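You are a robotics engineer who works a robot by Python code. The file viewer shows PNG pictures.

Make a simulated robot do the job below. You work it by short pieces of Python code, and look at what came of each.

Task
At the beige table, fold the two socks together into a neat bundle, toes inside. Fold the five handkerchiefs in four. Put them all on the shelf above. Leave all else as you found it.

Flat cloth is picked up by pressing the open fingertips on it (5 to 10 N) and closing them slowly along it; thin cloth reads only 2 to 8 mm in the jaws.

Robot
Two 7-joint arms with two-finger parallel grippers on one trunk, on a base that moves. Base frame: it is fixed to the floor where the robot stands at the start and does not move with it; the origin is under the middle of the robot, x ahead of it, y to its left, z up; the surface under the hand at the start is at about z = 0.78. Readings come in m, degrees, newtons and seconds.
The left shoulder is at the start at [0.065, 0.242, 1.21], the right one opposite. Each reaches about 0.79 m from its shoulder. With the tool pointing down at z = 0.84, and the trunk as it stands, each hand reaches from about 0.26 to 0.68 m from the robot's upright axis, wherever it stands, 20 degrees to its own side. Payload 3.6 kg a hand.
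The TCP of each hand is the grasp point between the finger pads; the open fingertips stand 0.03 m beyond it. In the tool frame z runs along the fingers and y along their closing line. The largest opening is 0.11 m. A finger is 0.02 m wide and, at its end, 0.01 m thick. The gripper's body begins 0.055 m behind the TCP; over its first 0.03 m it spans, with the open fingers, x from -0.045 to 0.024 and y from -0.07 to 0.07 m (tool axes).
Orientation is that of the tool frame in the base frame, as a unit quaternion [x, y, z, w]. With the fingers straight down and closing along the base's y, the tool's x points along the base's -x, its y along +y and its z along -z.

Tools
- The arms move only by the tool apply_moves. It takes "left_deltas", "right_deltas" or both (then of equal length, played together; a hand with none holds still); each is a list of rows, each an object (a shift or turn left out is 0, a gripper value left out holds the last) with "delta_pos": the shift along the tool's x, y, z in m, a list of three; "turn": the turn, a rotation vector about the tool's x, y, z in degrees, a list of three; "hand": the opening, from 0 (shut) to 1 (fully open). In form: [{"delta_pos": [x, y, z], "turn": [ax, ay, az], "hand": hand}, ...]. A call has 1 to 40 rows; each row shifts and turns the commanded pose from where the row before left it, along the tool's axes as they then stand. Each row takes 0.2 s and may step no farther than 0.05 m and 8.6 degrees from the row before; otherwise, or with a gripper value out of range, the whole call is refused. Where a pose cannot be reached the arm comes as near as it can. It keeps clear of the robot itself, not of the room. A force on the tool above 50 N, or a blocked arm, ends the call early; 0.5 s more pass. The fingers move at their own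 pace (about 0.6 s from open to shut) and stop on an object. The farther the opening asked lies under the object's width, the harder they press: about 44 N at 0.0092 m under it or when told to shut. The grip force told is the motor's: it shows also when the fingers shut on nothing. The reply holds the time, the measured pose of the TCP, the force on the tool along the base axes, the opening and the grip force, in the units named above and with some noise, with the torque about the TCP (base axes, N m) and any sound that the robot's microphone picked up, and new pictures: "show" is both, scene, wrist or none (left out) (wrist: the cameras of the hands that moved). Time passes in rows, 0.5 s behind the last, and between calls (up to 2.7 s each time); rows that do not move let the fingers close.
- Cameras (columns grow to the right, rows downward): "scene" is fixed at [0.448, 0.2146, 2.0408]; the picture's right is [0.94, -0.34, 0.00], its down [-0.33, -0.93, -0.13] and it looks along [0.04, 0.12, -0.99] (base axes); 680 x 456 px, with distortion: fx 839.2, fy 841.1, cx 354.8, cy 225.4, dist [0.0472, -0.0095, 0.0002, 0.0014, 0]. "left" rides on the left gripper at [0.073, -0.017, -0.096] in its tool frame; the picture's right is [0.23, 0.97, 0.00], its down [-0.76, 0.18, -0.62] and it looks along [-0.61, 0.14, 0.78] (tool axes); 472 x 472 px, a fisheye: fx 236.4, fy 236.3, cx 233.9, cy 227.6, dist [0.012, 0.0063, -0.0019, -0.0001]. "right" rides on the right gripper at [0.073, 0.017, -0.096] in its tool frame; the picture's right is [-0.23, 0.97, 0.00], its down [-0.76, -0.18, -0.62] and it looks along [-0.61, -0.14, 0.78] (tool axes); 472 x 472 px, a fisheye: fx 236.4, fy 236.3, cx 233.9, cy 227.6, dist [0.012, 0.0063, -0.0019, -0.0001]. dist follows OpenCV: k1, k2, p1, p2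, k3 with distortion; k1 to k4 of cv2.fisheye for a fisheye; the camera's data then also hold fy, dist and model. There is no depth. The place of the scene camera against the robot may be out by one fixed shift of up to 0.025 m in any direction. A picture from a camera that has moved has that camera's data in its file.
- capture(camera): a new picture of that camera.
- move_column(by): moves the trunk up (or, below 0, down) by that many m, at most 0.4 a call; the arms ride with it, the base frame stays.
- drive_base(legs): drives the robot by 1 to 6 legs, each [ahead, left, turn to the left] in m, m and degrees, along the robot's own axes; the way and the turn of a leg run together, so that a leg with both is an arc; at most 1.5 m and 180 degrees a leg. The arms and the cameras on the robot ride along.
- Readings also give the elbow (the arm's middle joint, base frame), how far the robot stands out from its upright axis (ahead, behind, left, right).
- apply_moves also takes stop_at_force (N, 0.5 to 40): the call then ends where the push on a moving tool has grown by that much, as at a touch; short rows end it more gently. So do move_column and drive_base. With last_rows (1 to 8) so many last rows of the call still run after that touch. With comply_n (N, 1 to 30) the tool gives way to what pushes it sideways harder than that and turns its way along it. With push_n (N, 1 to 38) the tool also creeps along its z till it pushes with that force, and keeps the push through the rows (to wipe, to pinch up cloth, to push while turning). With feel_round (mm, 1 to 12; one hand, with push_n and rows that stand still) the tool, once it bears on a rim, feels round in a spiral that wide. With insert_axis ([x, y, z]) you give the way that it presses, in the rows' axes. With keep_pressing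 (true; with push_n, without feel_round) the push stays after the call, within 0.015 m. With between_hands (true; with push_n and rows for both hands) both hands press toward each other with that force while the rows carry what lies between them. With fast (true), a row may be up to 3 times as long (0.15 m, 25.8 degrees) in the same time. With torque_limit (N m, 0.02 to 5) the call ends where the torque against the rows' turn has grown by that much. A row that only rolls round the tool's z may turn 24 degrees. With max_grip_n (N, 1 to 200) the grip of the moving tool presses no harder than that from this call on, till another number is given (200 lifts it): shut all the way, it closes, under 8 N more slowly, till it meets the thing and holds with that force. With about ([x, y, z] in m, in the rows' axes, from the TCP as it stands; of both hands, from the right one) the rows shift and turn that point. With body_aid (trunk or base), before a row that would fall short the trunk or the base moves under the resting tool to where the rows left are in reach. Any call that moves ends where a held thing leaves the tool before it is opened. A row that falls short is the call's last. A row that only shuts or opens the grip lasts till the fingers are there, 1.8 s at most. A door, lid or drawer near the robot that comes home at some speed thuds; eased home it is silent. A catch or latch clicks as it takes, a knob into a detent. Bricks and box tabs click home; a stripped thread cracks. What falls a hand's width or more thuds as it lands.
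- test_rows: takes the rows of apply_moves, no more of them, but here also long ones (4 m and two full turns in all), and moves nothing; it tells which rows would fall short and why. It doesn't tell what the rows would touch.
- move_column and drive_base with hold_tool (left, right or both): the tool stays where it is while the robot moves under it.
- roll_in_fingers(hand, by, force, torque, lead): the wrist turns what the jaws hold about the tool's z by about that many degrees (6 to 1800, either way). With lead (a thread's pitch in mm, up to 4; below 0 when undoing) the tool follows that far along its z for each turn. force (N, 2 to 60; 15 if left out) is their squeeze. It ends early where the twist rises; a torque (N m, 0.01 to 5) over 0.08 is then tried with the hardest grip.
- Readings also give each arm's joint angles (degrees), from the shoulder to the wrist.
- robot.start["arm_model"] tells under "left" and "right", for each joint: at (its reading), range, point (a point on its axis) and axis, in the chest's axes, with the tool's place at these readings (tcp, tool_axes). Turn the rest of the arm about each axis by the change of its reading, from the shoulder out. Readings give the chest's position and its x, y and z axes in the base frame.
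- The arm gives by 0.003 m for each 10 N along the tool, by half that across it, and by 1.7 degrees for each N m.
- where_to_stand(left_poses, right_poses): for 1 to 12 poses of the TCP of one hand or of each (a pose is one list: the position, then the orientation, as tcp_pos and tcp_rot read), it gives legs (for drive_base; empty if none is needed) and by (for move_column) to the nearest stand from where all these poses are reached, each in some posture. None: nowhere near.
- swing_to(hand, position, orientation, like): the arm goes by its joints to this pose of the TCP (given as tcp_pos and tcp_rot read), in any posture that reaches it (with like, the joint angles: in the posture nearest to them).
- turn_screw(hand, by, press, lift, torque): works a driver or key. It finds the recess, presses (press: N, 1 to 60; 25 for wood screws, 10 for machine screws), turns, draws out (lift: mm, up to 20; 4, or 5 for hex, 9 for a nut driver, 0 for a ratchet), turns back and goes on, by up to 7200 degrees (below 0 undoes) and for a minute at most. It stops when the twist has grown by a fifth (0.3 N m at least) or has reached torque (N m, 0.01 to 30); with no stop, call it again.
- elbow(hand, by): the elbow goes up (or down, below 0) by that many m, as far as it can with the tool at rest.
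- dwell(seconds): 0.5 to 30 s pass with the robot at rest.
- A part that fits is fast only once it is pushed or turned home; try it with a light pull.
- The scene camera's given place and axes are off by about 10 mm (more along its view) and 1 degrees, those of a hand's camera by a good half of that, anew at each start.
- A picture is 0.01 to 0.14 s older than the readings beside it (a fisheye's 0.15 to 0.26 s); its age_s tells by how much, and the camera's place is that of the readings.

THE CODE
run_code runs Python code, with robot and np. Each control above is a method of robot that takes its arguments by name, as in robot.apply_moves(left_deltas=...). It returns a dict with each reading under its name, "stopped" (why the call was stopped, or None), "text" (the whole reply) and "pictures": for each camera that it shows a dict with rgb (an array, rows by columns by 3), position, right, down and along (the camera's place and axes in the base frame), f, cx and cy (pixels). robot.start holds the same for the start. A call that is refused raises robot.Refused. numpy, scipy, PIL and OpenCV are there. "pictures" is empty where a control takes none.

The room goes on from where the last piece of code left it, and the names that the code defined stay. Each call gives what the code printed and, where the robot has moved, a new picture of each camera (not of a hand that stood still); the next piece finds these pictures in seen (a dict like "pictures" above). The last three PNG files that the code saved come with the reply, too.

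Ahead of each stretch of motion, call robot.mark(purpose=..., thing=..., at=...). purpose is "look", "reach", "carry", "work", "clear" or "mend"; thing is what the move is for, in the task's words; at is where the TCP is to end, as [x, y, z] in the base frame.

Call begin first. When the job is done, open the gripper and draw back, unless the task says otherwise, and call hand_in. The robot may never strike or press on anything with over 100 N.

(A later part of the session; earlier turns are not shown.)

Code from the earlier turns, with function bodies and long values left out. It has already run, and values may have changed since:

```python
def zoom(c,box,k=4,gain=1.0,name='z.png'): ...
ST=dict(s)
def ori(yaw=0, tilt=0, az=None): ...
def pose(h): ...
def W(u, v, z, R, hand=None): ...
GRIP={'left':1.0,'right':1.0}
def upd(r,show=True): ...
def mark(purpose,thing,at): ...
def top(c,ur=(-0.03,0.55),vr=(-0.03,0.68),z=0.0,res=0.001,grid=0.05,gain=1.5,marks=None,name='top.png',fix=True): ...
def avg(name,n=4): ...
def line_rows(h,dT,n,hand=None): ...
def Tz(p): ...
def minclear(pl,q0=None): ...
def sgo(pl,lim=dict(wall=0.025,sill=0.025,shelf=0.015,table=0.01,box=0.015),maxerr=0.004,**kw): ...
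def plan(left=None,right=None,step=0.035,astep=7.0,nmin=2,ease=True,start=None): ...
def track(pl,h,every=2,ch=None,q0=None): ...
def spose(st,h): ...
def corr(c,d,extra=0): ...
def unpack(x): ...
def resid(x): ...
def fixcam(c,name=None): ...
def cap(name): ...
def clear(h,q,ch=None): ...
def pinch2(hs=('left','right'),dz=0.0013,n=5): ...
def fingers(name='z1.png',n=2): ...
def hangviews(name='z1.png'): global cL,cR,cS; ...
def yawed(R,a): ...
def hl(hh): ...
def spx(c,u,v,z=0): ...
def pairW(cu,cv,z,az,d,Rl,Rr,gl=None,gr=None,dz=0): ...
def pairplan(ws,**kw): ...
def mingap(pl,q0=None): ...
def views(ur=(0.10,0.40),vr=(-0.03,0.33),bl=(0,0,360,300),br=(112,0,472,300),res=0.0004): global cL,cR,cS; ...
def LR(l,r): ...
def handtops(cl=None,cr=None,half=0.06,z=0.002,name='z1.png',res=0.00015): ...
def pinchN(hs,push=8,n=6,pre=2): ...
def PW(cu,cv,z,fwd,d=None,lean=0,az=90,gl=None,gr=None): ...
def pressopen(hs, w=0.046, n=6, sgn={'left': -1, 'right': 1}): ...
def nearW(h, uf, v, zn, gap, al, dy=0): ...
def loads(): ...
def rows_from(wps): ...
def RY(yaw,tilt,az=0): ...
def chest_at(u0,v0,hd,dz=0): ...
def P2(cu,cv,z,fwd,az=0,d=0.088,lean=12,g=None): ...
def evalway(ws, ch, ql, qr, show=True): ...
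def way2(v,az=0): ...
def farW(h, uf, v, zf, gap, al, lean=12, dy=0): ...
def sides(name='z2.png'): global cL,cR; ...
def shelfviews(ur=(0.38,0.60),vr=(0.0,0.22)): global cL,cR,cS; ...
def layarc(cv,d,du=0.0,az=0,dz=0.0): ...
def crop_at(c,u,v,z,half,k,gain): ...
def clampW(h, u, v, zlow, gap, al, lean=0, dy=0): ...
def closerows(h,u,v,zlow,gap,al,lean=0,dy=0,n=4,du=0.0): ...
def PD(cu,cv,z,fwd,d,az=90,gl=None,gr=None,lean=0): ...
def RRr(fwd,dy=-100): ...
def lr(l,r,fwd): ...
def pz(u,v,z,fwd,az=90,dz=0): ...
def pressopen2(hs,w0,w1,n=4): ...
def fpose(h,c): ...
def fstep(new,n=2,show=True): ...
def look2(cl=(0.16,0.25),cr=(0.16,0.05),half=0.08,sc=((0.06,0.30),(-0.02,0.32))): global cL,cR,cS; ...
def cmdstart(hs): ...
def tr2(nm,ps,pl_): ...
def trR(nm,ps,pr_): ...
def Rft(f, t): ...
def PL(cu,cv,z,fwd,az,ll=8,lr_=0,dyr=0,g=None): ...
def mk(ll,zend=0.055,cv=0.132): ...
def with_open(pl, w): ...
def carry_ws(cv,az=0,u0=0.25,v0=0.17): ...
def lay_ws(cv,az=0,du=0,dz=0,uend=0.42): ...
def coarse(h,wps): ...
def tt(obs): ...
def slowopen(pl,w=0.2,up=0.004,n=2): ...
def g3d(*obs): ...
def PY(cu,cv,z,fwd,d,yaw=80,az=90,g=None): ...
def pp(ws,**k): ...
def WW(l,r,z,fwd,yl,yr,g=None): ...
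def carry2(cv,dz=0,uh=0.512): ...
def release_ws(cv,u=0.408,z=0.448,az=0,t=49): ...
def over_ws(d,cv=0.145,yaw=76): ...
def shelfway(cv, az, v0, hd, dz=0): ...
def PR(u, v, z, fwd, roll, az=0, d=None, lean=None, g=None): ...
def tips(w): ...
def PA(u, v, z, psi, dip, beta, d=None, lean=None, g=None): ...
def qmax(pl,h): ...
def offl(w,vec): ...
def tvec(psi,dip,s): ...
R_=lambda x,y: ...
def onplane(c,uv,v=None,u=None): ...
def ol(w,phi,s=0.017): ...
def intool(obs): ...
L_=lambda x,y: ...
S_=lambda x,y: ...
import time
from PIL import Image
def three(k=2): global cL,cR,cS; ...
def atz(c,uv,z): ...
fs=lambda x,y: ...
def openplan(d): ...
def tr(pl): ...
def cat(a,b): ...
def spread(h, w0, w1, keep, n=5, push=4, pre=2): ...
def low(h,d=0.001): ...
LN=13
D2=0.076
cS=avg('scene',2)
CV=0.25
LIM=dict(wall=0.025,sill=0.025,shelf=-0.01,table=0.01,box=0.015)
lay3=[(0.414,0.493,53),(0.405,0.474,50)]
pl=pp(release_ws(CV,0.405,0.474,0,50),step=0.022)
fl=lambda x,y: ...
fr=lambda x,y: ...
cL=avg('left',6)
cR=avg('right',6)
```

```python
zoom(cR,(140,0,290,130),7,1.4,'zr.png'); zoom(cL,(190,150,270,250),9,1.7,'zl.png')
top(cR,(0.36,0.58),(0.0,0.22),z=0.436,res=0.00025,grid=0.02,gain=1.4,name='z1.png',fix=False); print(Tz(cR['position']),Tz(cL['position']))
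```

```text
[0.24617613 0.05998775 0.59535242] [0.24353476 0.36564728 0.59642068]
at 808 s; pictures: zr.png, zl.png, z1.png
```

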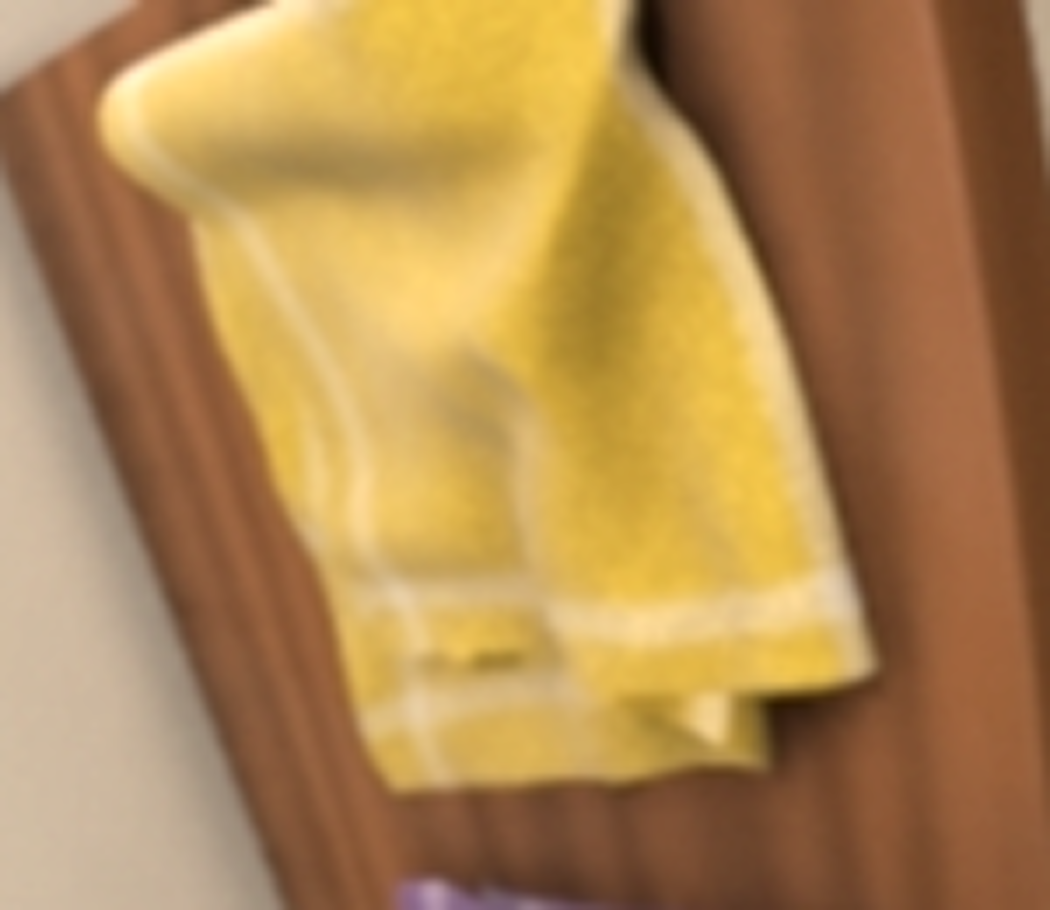

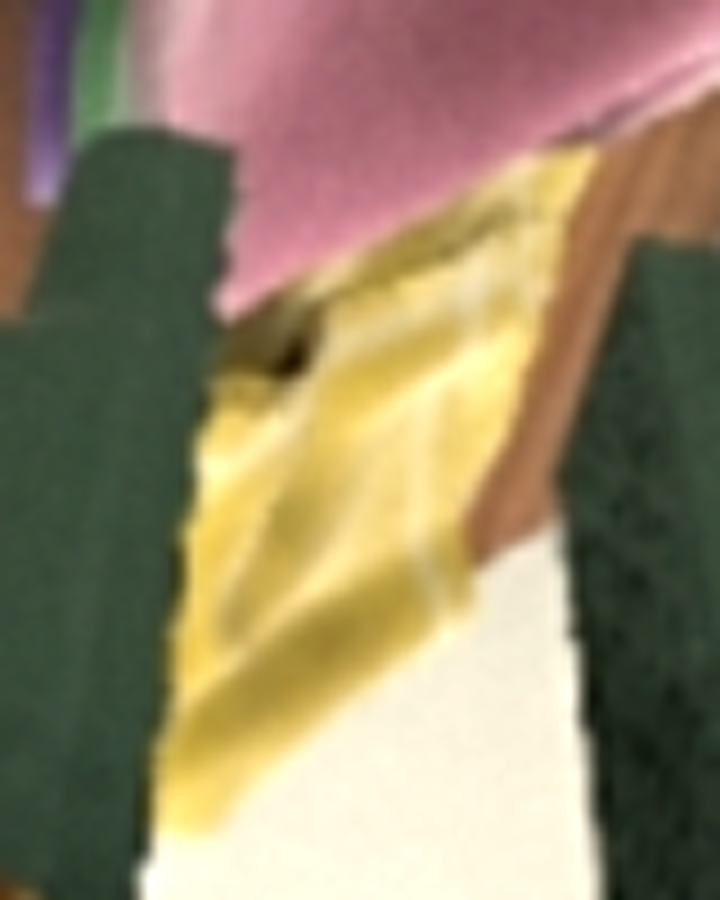

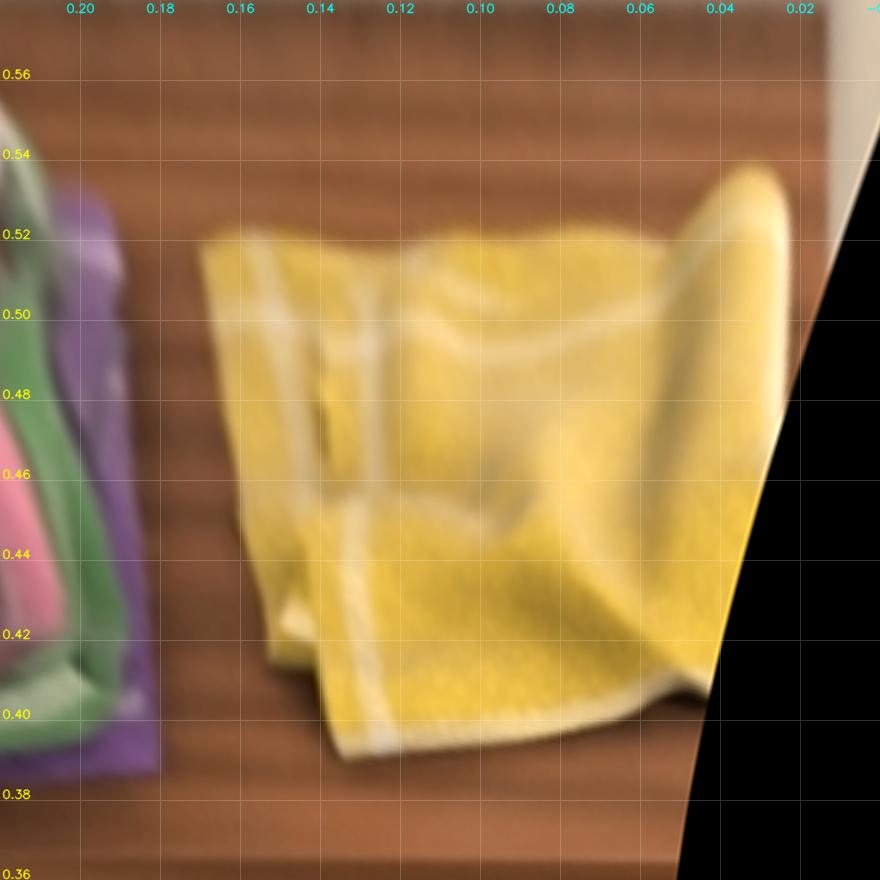

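```python
import os,glob
print(os.getcwd()); fs_=sorted(glob.glob('*.png'),key=os.path.getmtime); print(len(fs_)); print([(f,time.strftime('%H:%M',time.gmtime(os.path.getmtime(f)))) for f in fs_][-60:])
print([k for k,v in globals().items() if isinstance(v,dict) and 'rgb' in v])
```

```text
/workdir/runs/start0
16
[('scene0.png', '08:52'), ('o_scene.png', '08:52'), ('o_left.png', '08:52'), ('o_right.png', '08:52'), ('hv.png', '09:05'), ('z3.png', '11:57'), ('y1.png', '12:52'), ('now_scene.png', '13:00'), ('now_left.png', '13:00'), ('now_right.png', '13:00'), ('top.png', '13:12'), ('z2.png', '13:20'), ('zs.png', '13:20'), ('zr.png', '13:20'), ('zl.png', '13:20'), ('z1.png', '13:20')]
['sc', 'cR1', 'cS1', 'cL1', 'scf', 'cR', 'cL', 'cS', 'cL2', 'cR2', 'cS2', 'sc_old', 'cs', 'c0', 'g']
at 808 s; pictures: none, as the robot has not moved
```

View /workdir/runs/start0/y1.png

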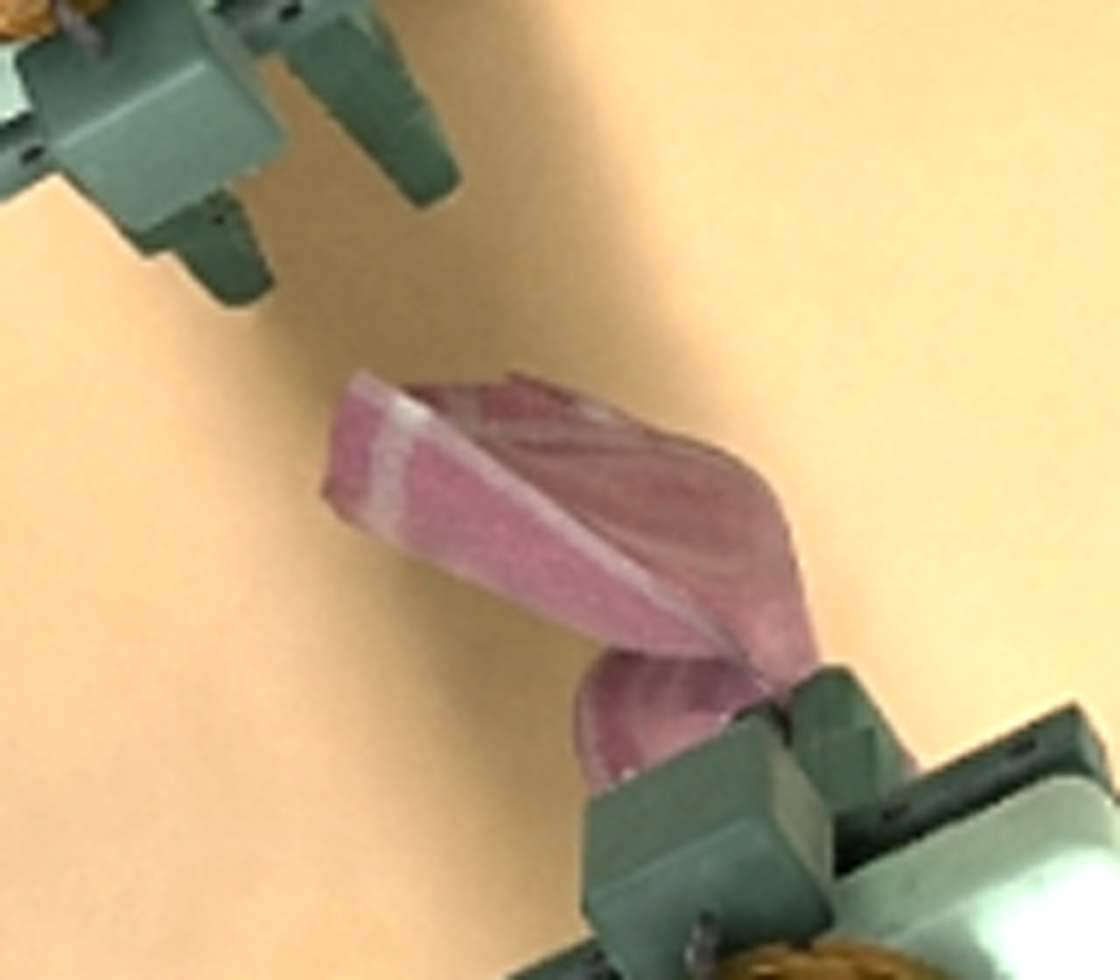

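```python
fl=lambda x,y:np.array([190+x/9-0.44,150+y/9-0.44]); fr=lambda x,y:np.array([140+x/7-0.43,0+y/7-0.43])
print('crest at edge',tt([(cL,fl(322,308)),(cR,fr(600,697))]))
print('crest stripe',tt([(cL,fl(325,365)),(cR,fr(555,620))]))
print('ridge end',tt([(cL,fl(225,630)),(cR,fr(520,400))]))
print('tube end',tt([(cL,fl(475,595)),(cR,fr(100,125))]))
print('2nd corner',tt([(cL,fl(603,150)),(cR,fr(392,790))]))
for yw,tl in ((68,35),(60,35),(60,45),(75,40)):
    pl=plan(right=[W(0.39,0.13,0.515,ori(yw,tl+8,yw-30),0.3),W(0.445,0.128,0.475,ori(yw,tl),0.3),W(0.45,0.132,0.44,ori(yw,tl),0.3)])
    print(yw,tl,minclear(pl),tr(pl)[:300]); track(pl,'right',every=len(pl['right']['rows']))
```

```text
crest at edge (array([0.4542, 0.1465, 0.4344]), array([0.0023, 0.0023]))
crest stripe (array([0.4584, 0.1326, 0.4354]), array([0.002, 0.002]))
ridge end (array([0.4342, 0.0925, 0.4485]), array([0.0013, 0.0013]))
tube end (array([0.5323, 0.0301, 0.4392]), array([0.0005, 0.0005]))
2nd corner (array([0.5085, 0.1656, 0.4432]), array([0.0014, 0.0014]))
68 35 ({'wall': (0.468, 'body', 'right'), 'sill': (0.56, 'body', 'right'), 'shelf': (0.048, 'cam', 'right'), 'box': (0.361, 'upper', 'right'), 'table': (0.362, 'upper', 'right')}, np.float64(0.0001766082613678635)) every row is in reach
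0 [ 107.   -2.  -50.   87.  101. -139.   26.] [ 0.168 -0.108  1.269] 0.56 0.468 0.0
12 [ 106.   -8.  -31.   29.  100. -115.    4.] [ 0.164 -0.082  1.268] 0.651 0.506 0.0
60 35 ({'wall': (0.463, 'body', 'right'), 'sill': (0.56, 'body', 'right'), 'shelf': (0.048, 'cam', 'right'), 'box': (0.369, 'upper', 'right'), 'table': (0.364, 'upper', 'right')}, np.float64(0.00013944010227376753)) every row is in reach
0 [ 107.   -2.  -50.   87.  101. -139.   26.] [ 0.168 -0.108  1.269] 0.56 0.468 0.0
13 [ 102.   -6.  -34.   40.   98. -115.   17.] [ 0.17  -0.093  1.248] 0.655 0.499 0.0
60 45 ({'wall': (0.467, 'body', 'right'), 'sill': (0.56, 'body', 'right'), 'shelf': (0.023, 'cam', 'right'), 'box': (0.322, 'upper', 'right'), 'table': (0.345, 'upper', 'right')}, np.float64(9.119691049502178e-05)) every row is in reach
0 [ 107.   -2.  -50.   87.  101. -139.   26.] [ 0.168 -0.108  1.269] 0.56 0.468 0.0
14 [  92.   -1.  -30.   57.   95. -110.   18.] [ 0.176 -0.12   1.197] 0.66 0.505 0.0
75 40 ({'wall': (0.468, 'body', 'right'), 'sill': (0.56, 'body', 'right'), 'shelf': (0.037, 'cam', 'right'), 'box': (0.337, 'upper', 'right'), 'table': (0.355, 'upper', 'right')}, np.float64(0.00019190728035491146)) every row is in reach
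0 [ 107.   -2.  -50.   87.  101. -139.   26.] [ 0.168 -0.108  1.269] 0.56 0.468 0.0
12 [ 104.   -7.  -27.   28.  101. -114.   -6.] [ 0.166 -0.087  1.262] 0.654 0.509 0.0
at 808 s; pictures: scene
```

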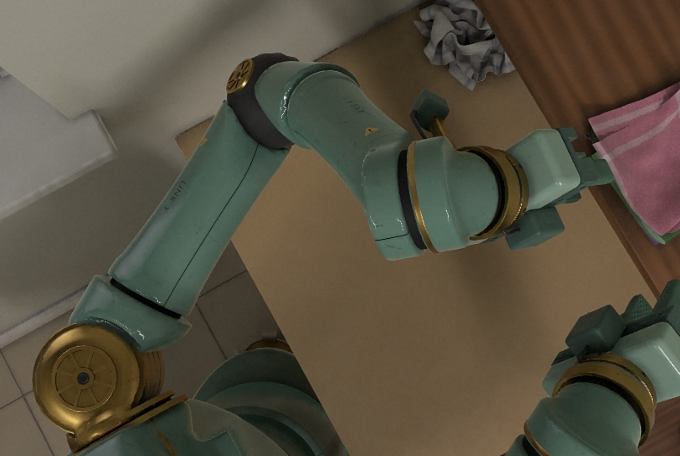

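```python
cRo,cLo=cR,cL
pl=plan(right=[W(0.39,0.135,0.515,ori(68,42,40),0.28),W(0.443,0.122,0.472,ori(66,35),0.3)],step=0.03)
print(minclear(pl),mingap(pl))
mark('mend','yellow handkerchief',pl['right']['p'][-1])
r=sgo(pl,lim=LIM)
cR=avg('right',5); zoom(cR,(90,10,390,250),4,1.4,'zr.png')
top(cR,(0.36,0.58),(0.0,0.22),z=0.436,res=0.00025,grid=0.02,gain=1.4,name='z1.png',fix=False); print(Tz(cR['position']))
```

```text
({'wall': (0.466, 'body', 'right'), 'sill': (0.56, 'body', 'right'), 'shelf': (0.079, 'finger', 'right'), 'box': (0.365, 'upper', 'right'), 'table': (0.363, 'upper', 'right')}, np.float64(8.842224629016688e-05)) (0.061, 'body', 'body')
  | right joints allow a turn about the tool's z of: [160.0, -180.0]
  | stops so far: 1
left tip [0.337  0.2731 0.5333] w 0.0249 F [0.3, -0.2, 0.4] elbowT [0.138 0.492 1.229] q [99, 32, -37, 106, 119, -142, 16]
right tip [0.4436 0.1222 0.4723] w 0.0312 F [-0.2, 0.2, 0.8] elbowT [ 0.161 -0.087  1.285] q [109, -7, -31, 30, 102, -119, 8]
[0.37790711 0.00633703 0.53379109]
at 810 s; pictures: scene, right, zr.png, z1.png
```

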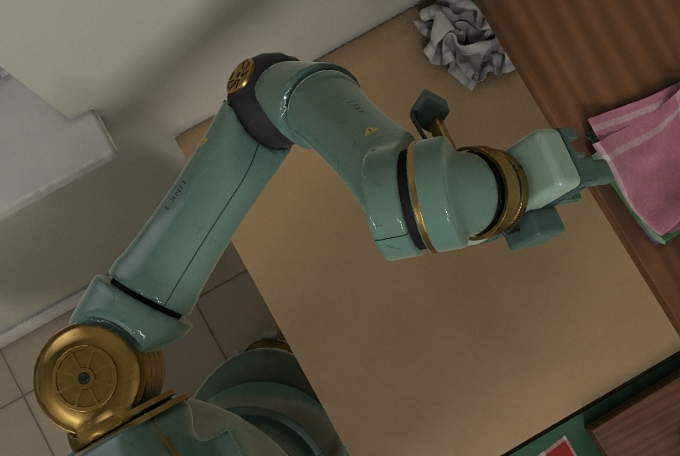

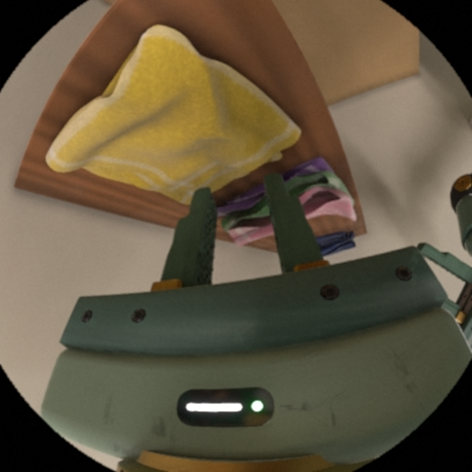

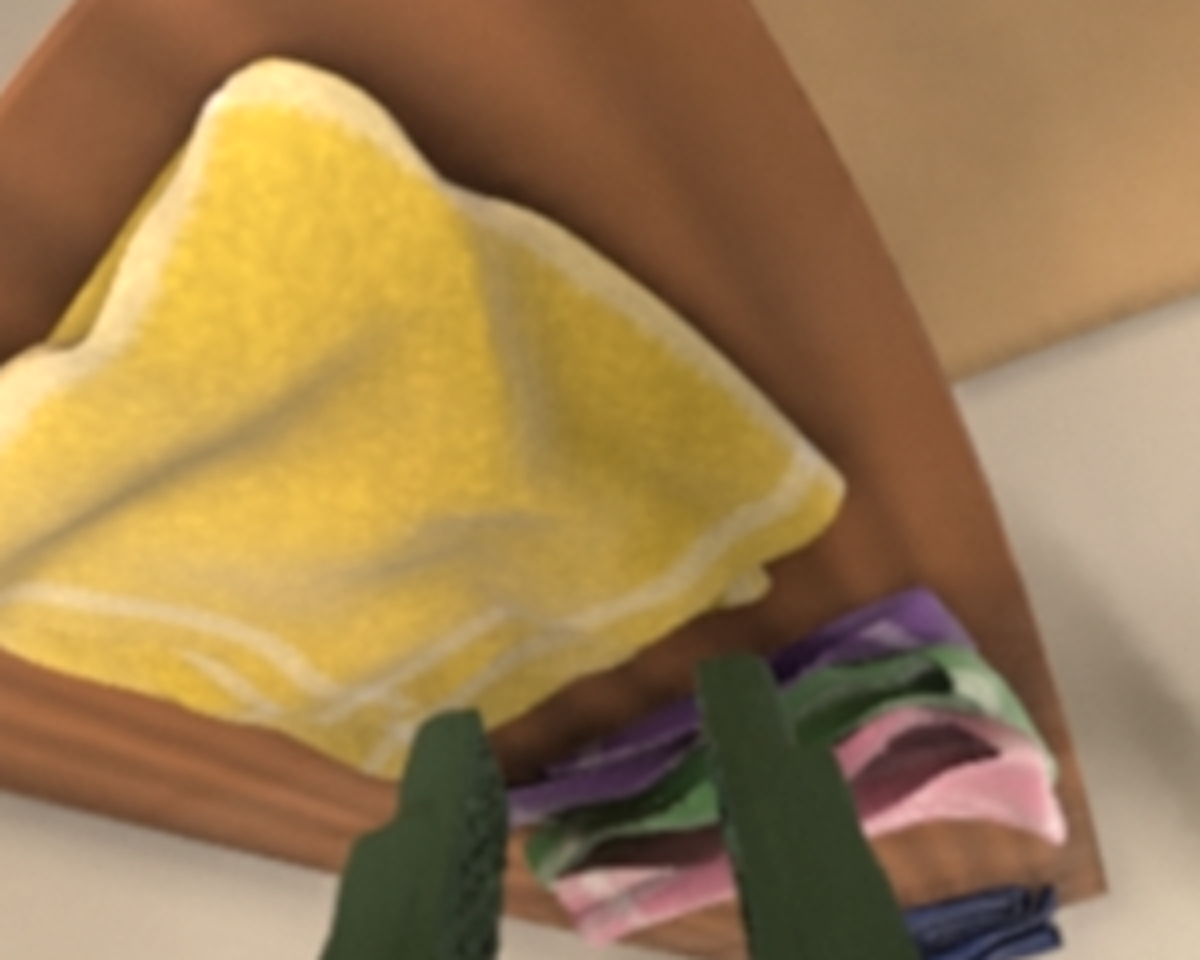

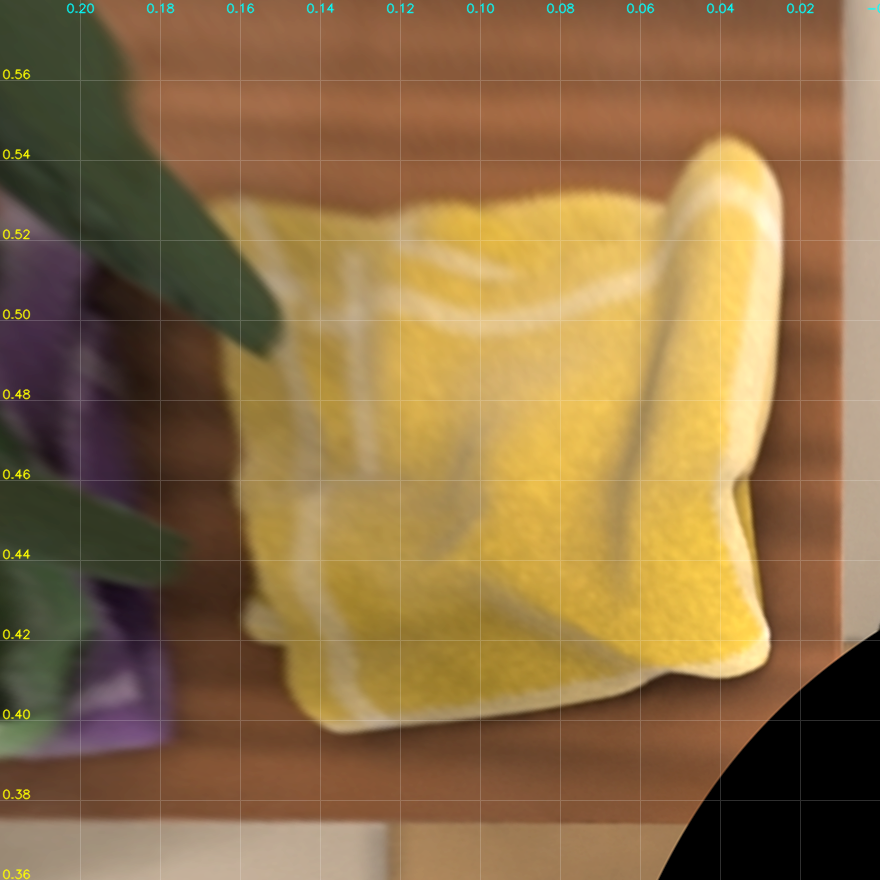

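```python
Ry=ori(68,35)
pl=plan(right=[W(0.4535,0.1295,0.448,Ry,0.3)],step=0.014); print(minclear(pl))
mark('mend','yellow handkerchief',pl['right']['p'][-1])
r=sgo(pl,lim=LIM)
r=upd(robot.apply_moves(right_deltas=line_rows('right',[0,0,-0.012],8),stop_at_force=1.5))
cR=avg('right',5); zoom(cR,(150,110,350,240),6,1.5,'zr.png')
```

```text
({'wall': (0.507, 'finger', 'right'), 'sill': (0.65, 'upper', 'right'), 'shelf': (0.056, 'cam', 'right'), 'box': (0.403, 'finger', 'right'), 'table': (0.375, 'upper', 'right')}, np.float64(0.000102215531504013))
  | right joints allow a turn about the tool's z of: [180.0, -170.0]
  | stops so far: 1
left tip [0.3371 0.2731 0.5333] w 0.0249 F [0.2, 0.0, 0.5] elbowT [0.138 0.492 1.229] q [99, 32, -37, 106, 119, -142, 16]
right tip [0.4532 0.1297 0.4478] w 0.0312 F [0.0, 0.0, 0.3] elbowT [ 0.159 -0.076  1.282] q [109, -9, -31, 24, 100, -114, 1]
STOPPED: stopped in row 8 (right hand): the force on the tool changed by as much as was asked; the commanded pose now lies on the row's line, as far along as the tool got
  | right joints allow a turn about the tool's z of: [170.0, -170.0]
  | stops so far: 1
  | stopped in row 8 (right hand): the force on the tool changed by as much as was asked; the commanded pose now lies on the row's line, as far along as the tool got
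left tip [0.3367 0.2732 0.5334] w 0.0249 F [-0.1, -0.2, 0.2] elbowT [0.138 0.492 1.229] q [99, 32, -37, 106, 119, -142, 16]
right tip [0.4528 0.1293 0.4388] w 0.0312 F [0.4, 0.0, 1.5] elbowT [ 0.165 -0.082  1.268] q [106, -8, -32, 28, 100, -115, 3]
at 814 s; pictures: scene, right, zr.png
```

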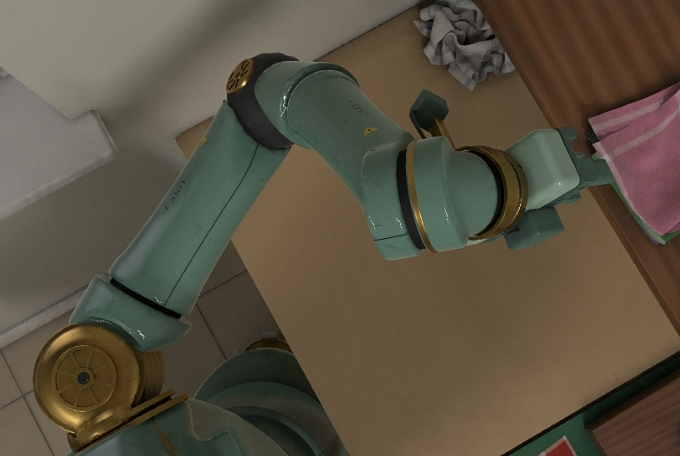

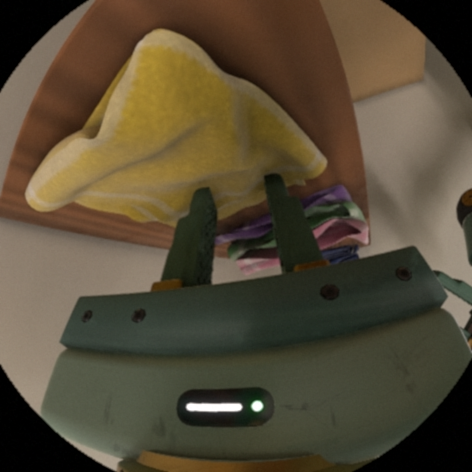

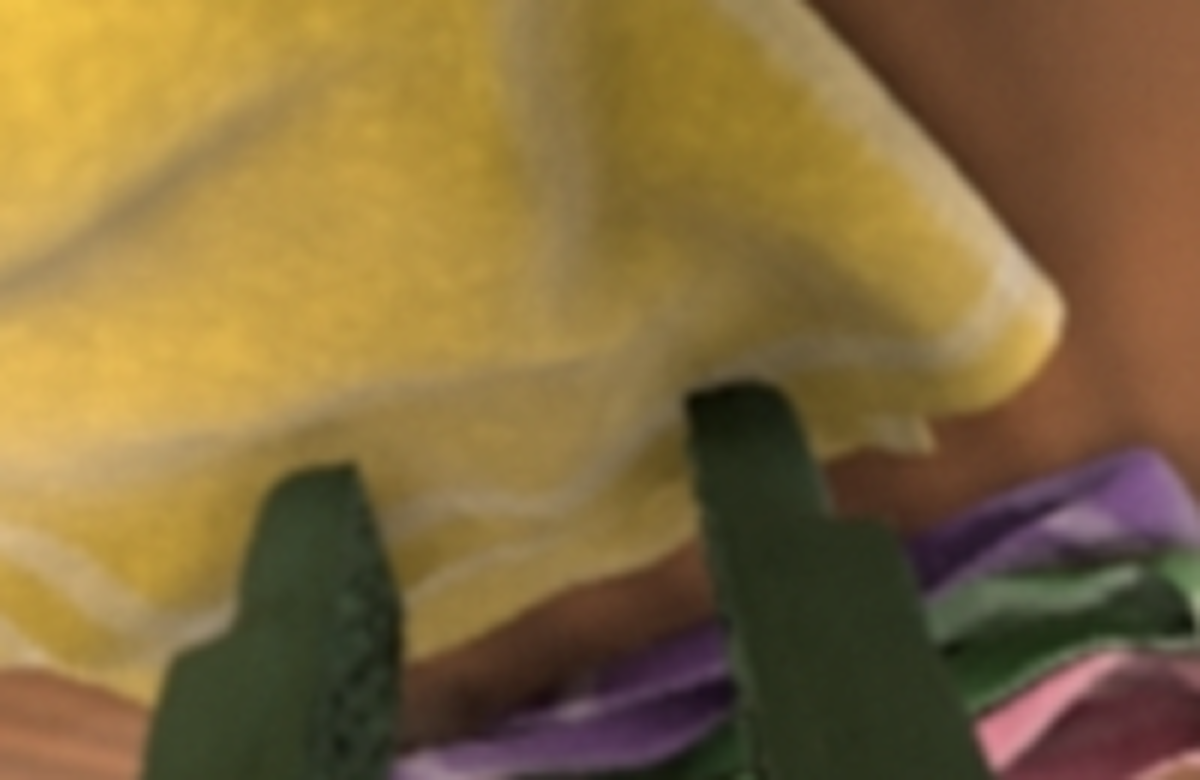

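```python
R=pose('right')[1]; up=R.T@np.array([0,0,0.0012])
rows=[{'delta_pos':[float(x) for x in up]}]+[{'delta_pos':[0,0,0],'hand':0.3*(1-(i+1)/5)} for i in range(5)]
mark('mend','yellow handkerchief',pose('right')[0])
r=upd(robot.apply_moves(right_deltas=rows)); GRIP['right']=0.0; print(ST['right_grasp_force'])
cR=avg('right',5); zoom(cR,(150,110,350,240),6,1.5,'zr.png'); cL=avg('left',5); zoom(cL,(190,150,270,250),9,1.7,'zl.png')
```

```text
| right joints allow a turn about the tool's z of: [170.0, -170.0]
  | stops so far: 1
left tip [0.337  0.2733 0.5333] w 0.0249 F [-0.2, 0.1, 0.3] elbowT [0.138 0.492 1.229] q [99, 32, -37, 106, 119, -142, 16]
right tip [0.4532 0.1295 0.4399] w 0.0018 F [-0.1, -0.1, 1.0] elbowT [ 0.164 -0.081  1.27 ] q [106, -8, -32, 28, 99, -115, 3]
38.0
at 817 s; pictures: scene, right, zr.png, zl.png
```

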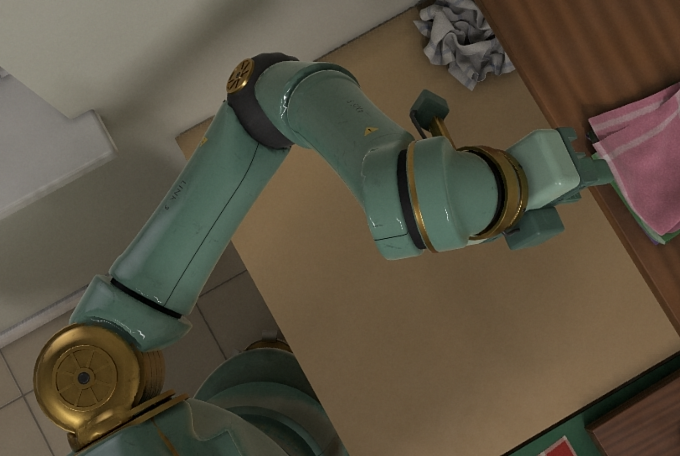

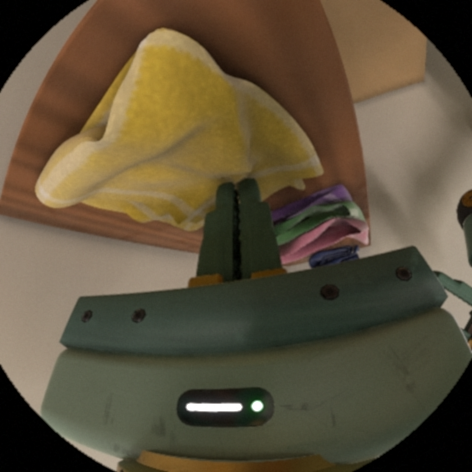

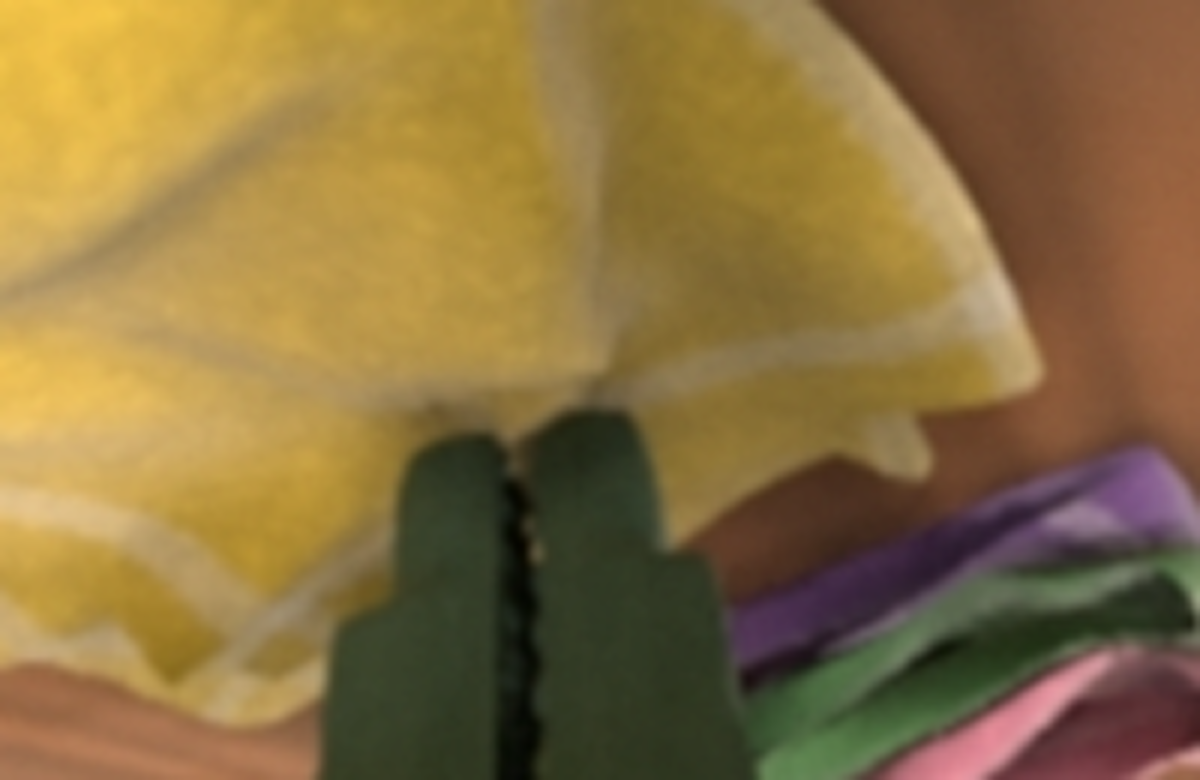

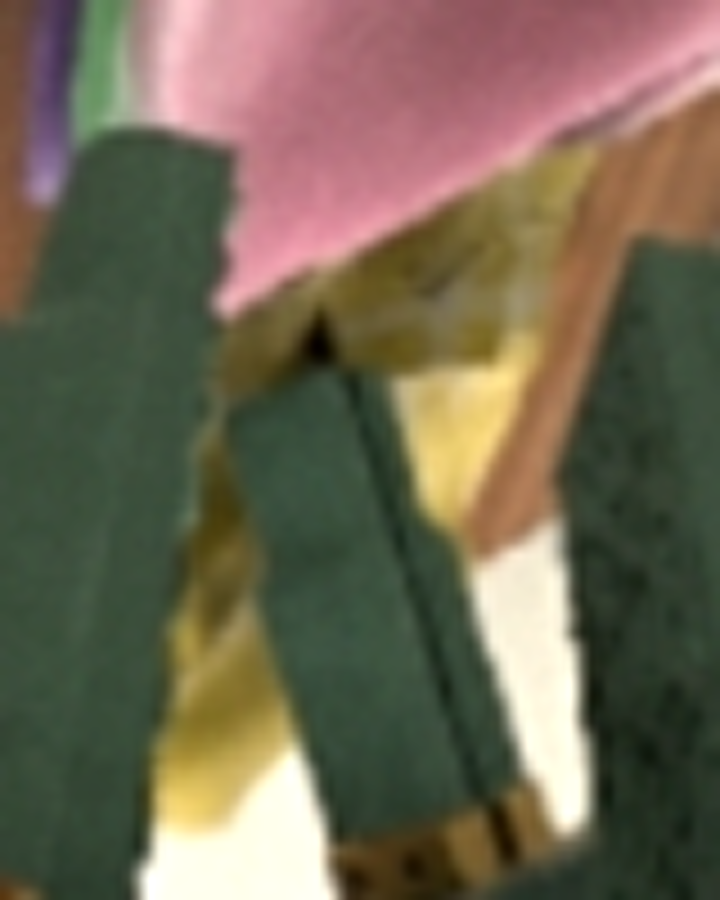

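```python
pl=plan(right=[W(0.454,0.132,0.449,ori(70,35,68)),W(0.457,0.145,0.448,ori(80,35,70))],step=0.008,astep=4); print(minclear(pl),tr(pl)[:200])
mark('mend','yellow handkerchief',pl['right']['p'][-1])
r=sgo(pl,lim=LIM)
cR=avg('right',5); zoom(cR,(20,10,380,250),3.4,1.4,'zr.png'); cL=avg('left',5); zoom(cL,(190,150,270,250),9,1.9,'zl.png')
top(cR,(0.36,0.58),(0.0,0.22),z=0.436,res=0.00025,grid=0.02,gain=1.4,name='z1.png',fix=False); print(Tz(cR['position']))
```

```text
({'wall': (0.505, 'finger', 'right'), 'sill': (0.642, 'upper', 'right'), 'shelf': (0.048, 'cam', 'right'), 'box': (0.395, 'upper', 'right'), 'table': (0.371, 'upper', 'right')}, np.float64(0.009910872818671597)) right hand would fall short: row 4, 6 (row 4: the arm is stretched; short by 0.005 m and 3.0 degrees; no clear posture reaches the last pose from here; it does with the base 0.1 m ahead and 0.0 to the
right n 6 err 0.0099 q [ 116.  -15.   -3.    4.   69. -107.  -23.] elbowT [ 0.139 -0.056  1.323] {'wall': (0.505, 'finger'), 'sill': (0.642, 'upper'), 'shelf': (0.048, 'cam'), 'box': (0.395, 'upper'), 'table': (0.371, 'upper')}
Traceback (most recent call last):
  File "code406", line 3, in <module>
    r=sgo(pl,lim=LIM)
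  File "code29", line 16, in sgo
    sim(pl); raise RuntimeError('not run: %s err %.4f'%(bad,err))
             ^^^^^^^^^^^^^^^^^^^^^^^^^^^^^^^^^^^^^^^^^^^^^^^^^^^^
RuntimeError: not run: {} err 0.0099
at 817 s; pictures: scene
```

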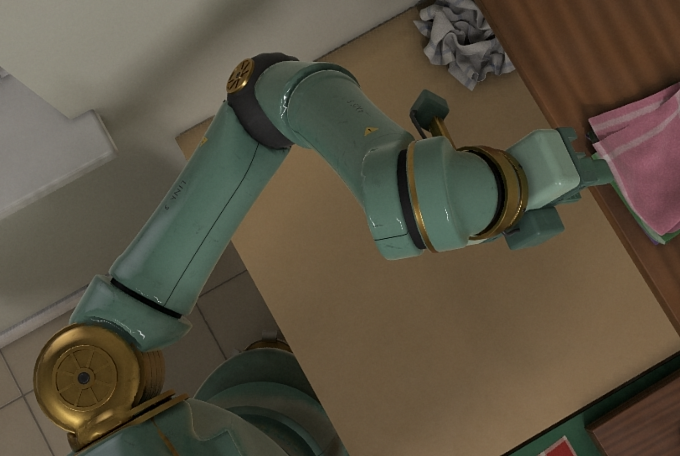

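```python
pl=plan(right=[W(0.454,0.132,0.449,ori(70,37,64)),W(0.457,0.145,0.449,ori(79,40,58))],step=0.008,astep=4); print(minclear(pl),tr(pl)[:200]); track(pl,'right',every=3)
mark('mend','yellow handkerchief',pl['right']['p'][-1])
r=sgo(pl,lim=LIM)
cR=avg('right',5); zoom(cR,(20,10,380,250),3.4,1.4,'zr.png'); cL=avg('left',5); zoom(cL,(190,150,270,250),9,1.9,'zl.png')
top(cR,(0.36,0.58),(0.0,0.22),z=0.436,res=0.00025,grid=0.02,gain=1.4,name='z1.png',fix=False); print(Tz(cR['position']))
```

```text
({'wall': (0.499, 'finger', 'right'), 'sill': (0.651, 'upper', 'right'), 'shelf': (0.044, 'cam', 'right'), 'box': (0.362, 'upper', 'right'), 'table': (0.361, 'upper', 'right')}, np.float64(0.00013192592637630213)) every row is in reach
0 [ 106.   -8.  -32.   27.   99. -114.    3.] [ 0.164 -0.081  1.271] 0.651 0.511 0.0001
3 [ 103.   -6.  -32.   39.   98. -113.    2.] [ 0.17  -0.093  1.25 ] 0.655 0.509 0.0
6 [ 100.   -5.  -33.   44.   94. -110.   -4.] [ 0.172 -0.094  1.238] 0.652 0.499 0.0
  | right joints allow a turn about the tool's z of: [170.0, -160.0]
  | stops so far: 1
left tip [0.337  0.2733 0.5333] w 0.0249 F [0.1, -0.2, -0.1] elbowT [0.138 0.492 1.229] q [99, 32, -37, 106, 119, -142, 16]
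right tip [0.4568 0.1449 0.4483] w 0.0018 F [0.1, 0.4, 0.6] elbowT [ 0.172 -0.095  1.238] q [100, -6, -33, 44, 94, -110, -4]
[0.39605482 0.02137317 0.49859659]
at 818 s; pictures: scene, right, zr.png, zl.png, z1.png
```

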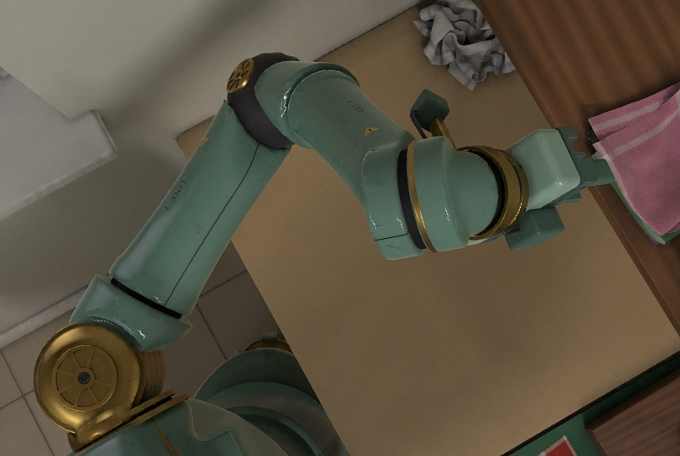

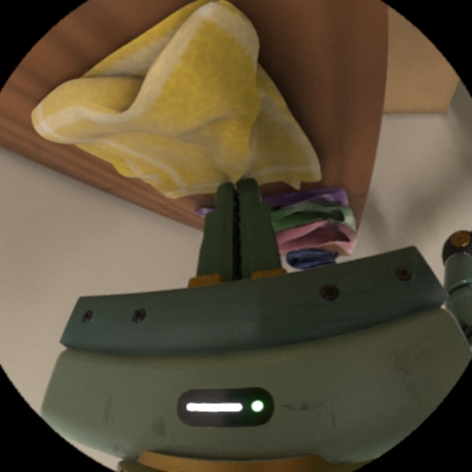

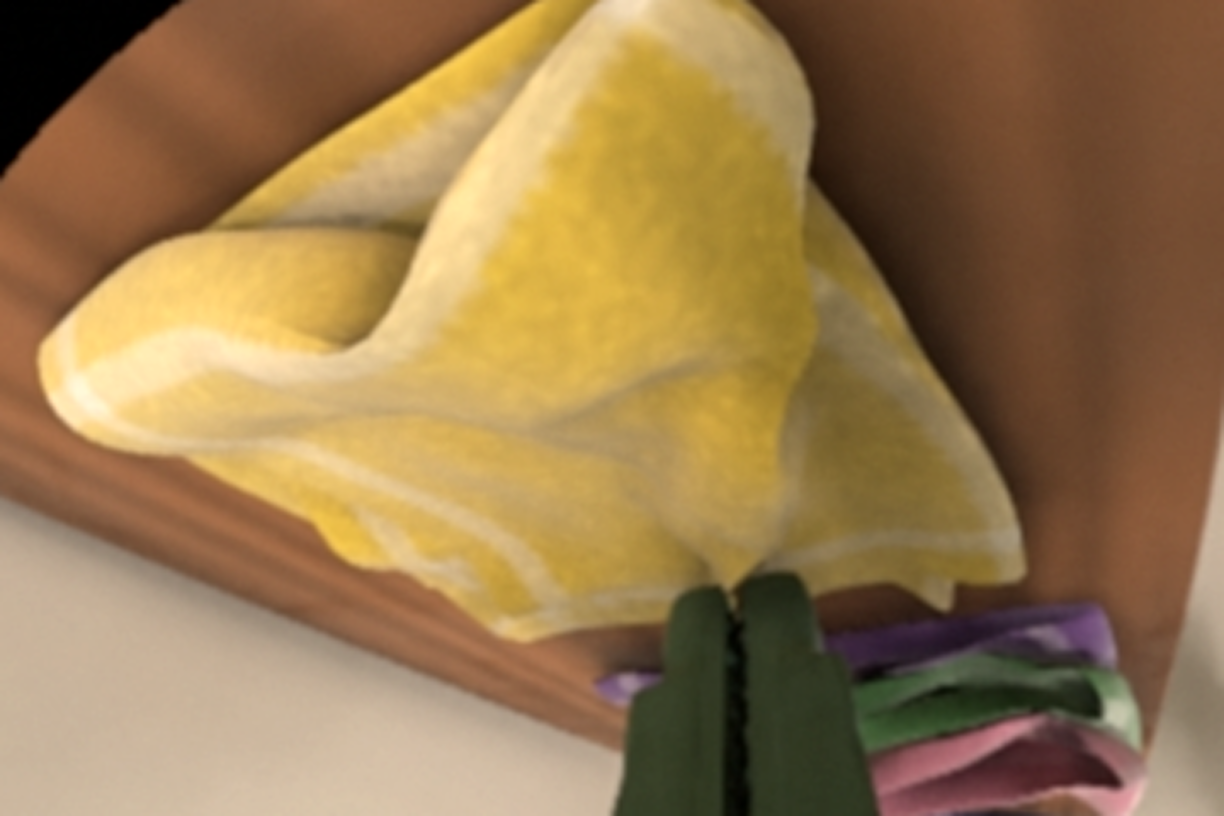

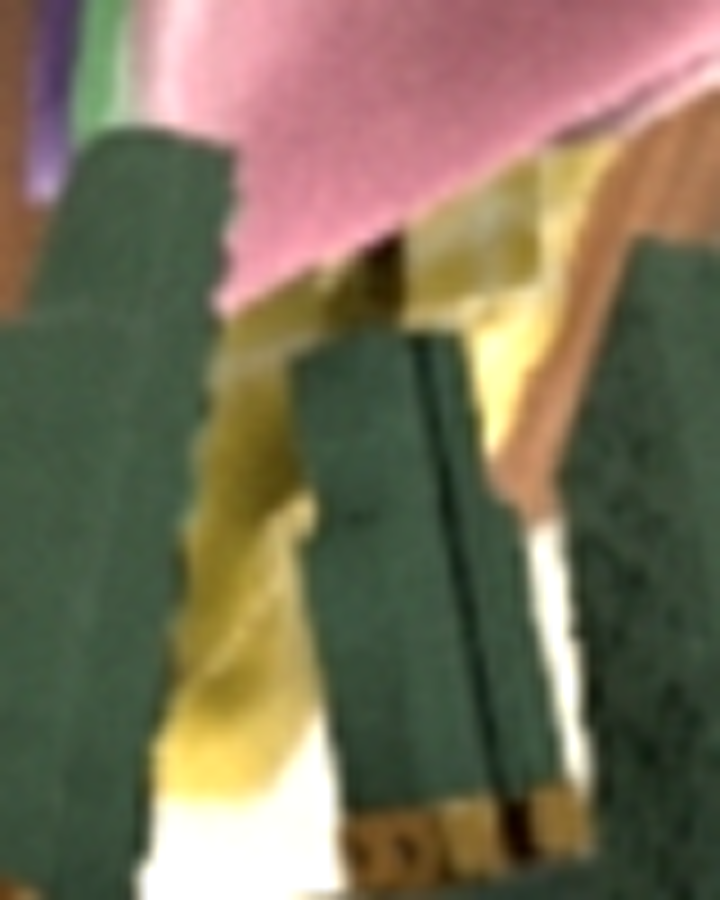

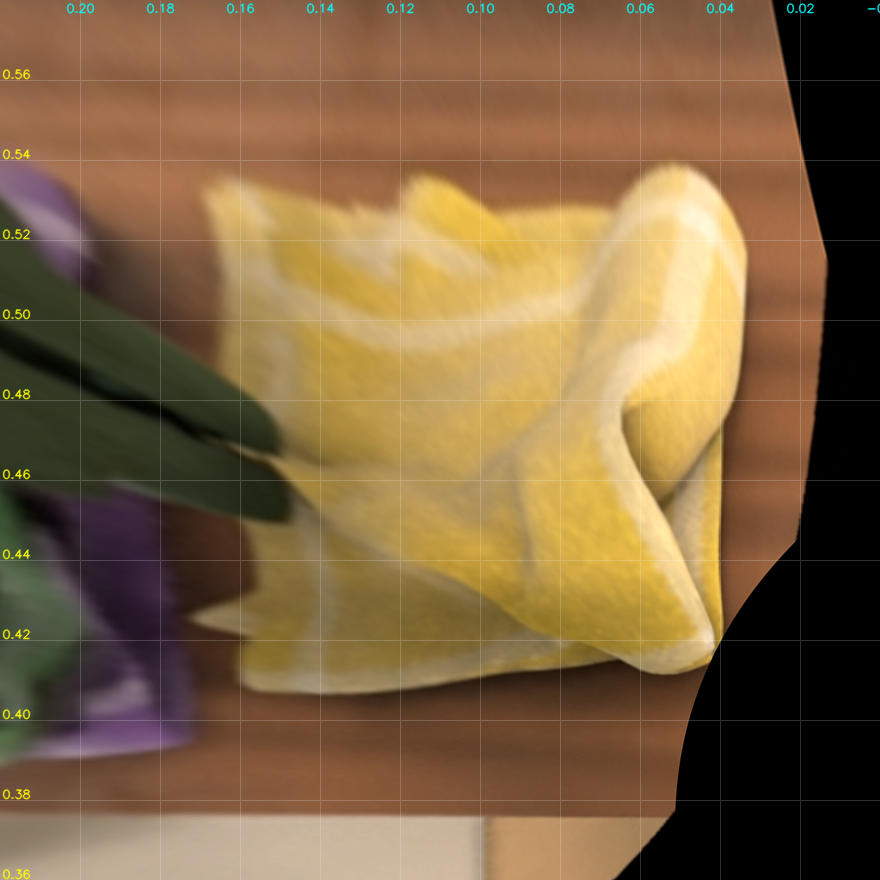

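```python
pl=plan(right=[W(0.458,0.146,0.4405,ori(72,42))],step=0.005,astep=4); print(minclear(pl),tr(pl)[:200]); track(pl,'right',every=3)
mark('mend','yellow handkerchief',pl['right']['p'][-1])
r=sgo(pl,lim=LIM)
r=upd(robot.apply_moves(right_deltas=[{'delta_pos':[0,0,0],'hand':h_} for h_ in (0.06,0.12,0.17)]+[{'delta_pos':[0,0,0]}])); GRIP['right']=0.17
cR=avg('right',5); zoom(cR,(20,10,380,250),3.4,1.4,'zr.png'); cL=avg('left',5); zoom(cL,(190,150,270,250),9,1.9,'zl.png')
```

```text
({'wall': (0.499, 'finger', 'right'), 'sill': (0.651, 'upper', 'right'), 'shelf': (0.03, 'cam', 'right'), 'box': (0.362, 'upper', 'right'), 'table': (0.361, 'upper', 'right')}, np.float64(0.0002021740067454972)) every row is in reach
0 [ 100.   -6.  -33.   44.   94. -110.   -4.] [ 0.172 -0.094  1.238] 0.652 0.499 0.0
3 [ 102.   -7.  -30.   35.   98. -109.   -4.] [ 0.169 -0.087  1.25 ] 0.652 0.499 0.0
  | right joints allow a turn about the tool's z of: [180.0, -160.0]
  | stops so far: 1
left tip [0.337  0.2733 0.5333] w 0.0249 F [-0.1, -0.3, 0.1] elbowT [0.138 0.492 1.229] q [99, 32, -37, 106, 119, -142, 16]
right tip [0.4577 0.1461 0.4412] w 0.0018 F [0.2, 0.2, 1.2] elbowT [ 0.166 -0.083  1.26 ] q [104, -8, -28, 28, 99, -109, -5]
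  | right joints allow a turn about the tool's z of: [180.0, -160.0]
  | stops so far: 1
left tip [0.3371 0.2731 0.5333] w 0.0249 F [0.0, -0.4, 0.0] elbowT [0.138 0.492 1.229] q [99, 32, -37, 106, 119, -142, 16]
right tip [0.4582 0.1459 0.4414] w 0.019 F [0.1, 0.4, 0.7] elbowT [ 0.166 -0.082  1.263] q [105, -8, -28, 27, 99, -109, -6]
at 822 s; pictures: scene, right, zr.png, zl.png
```

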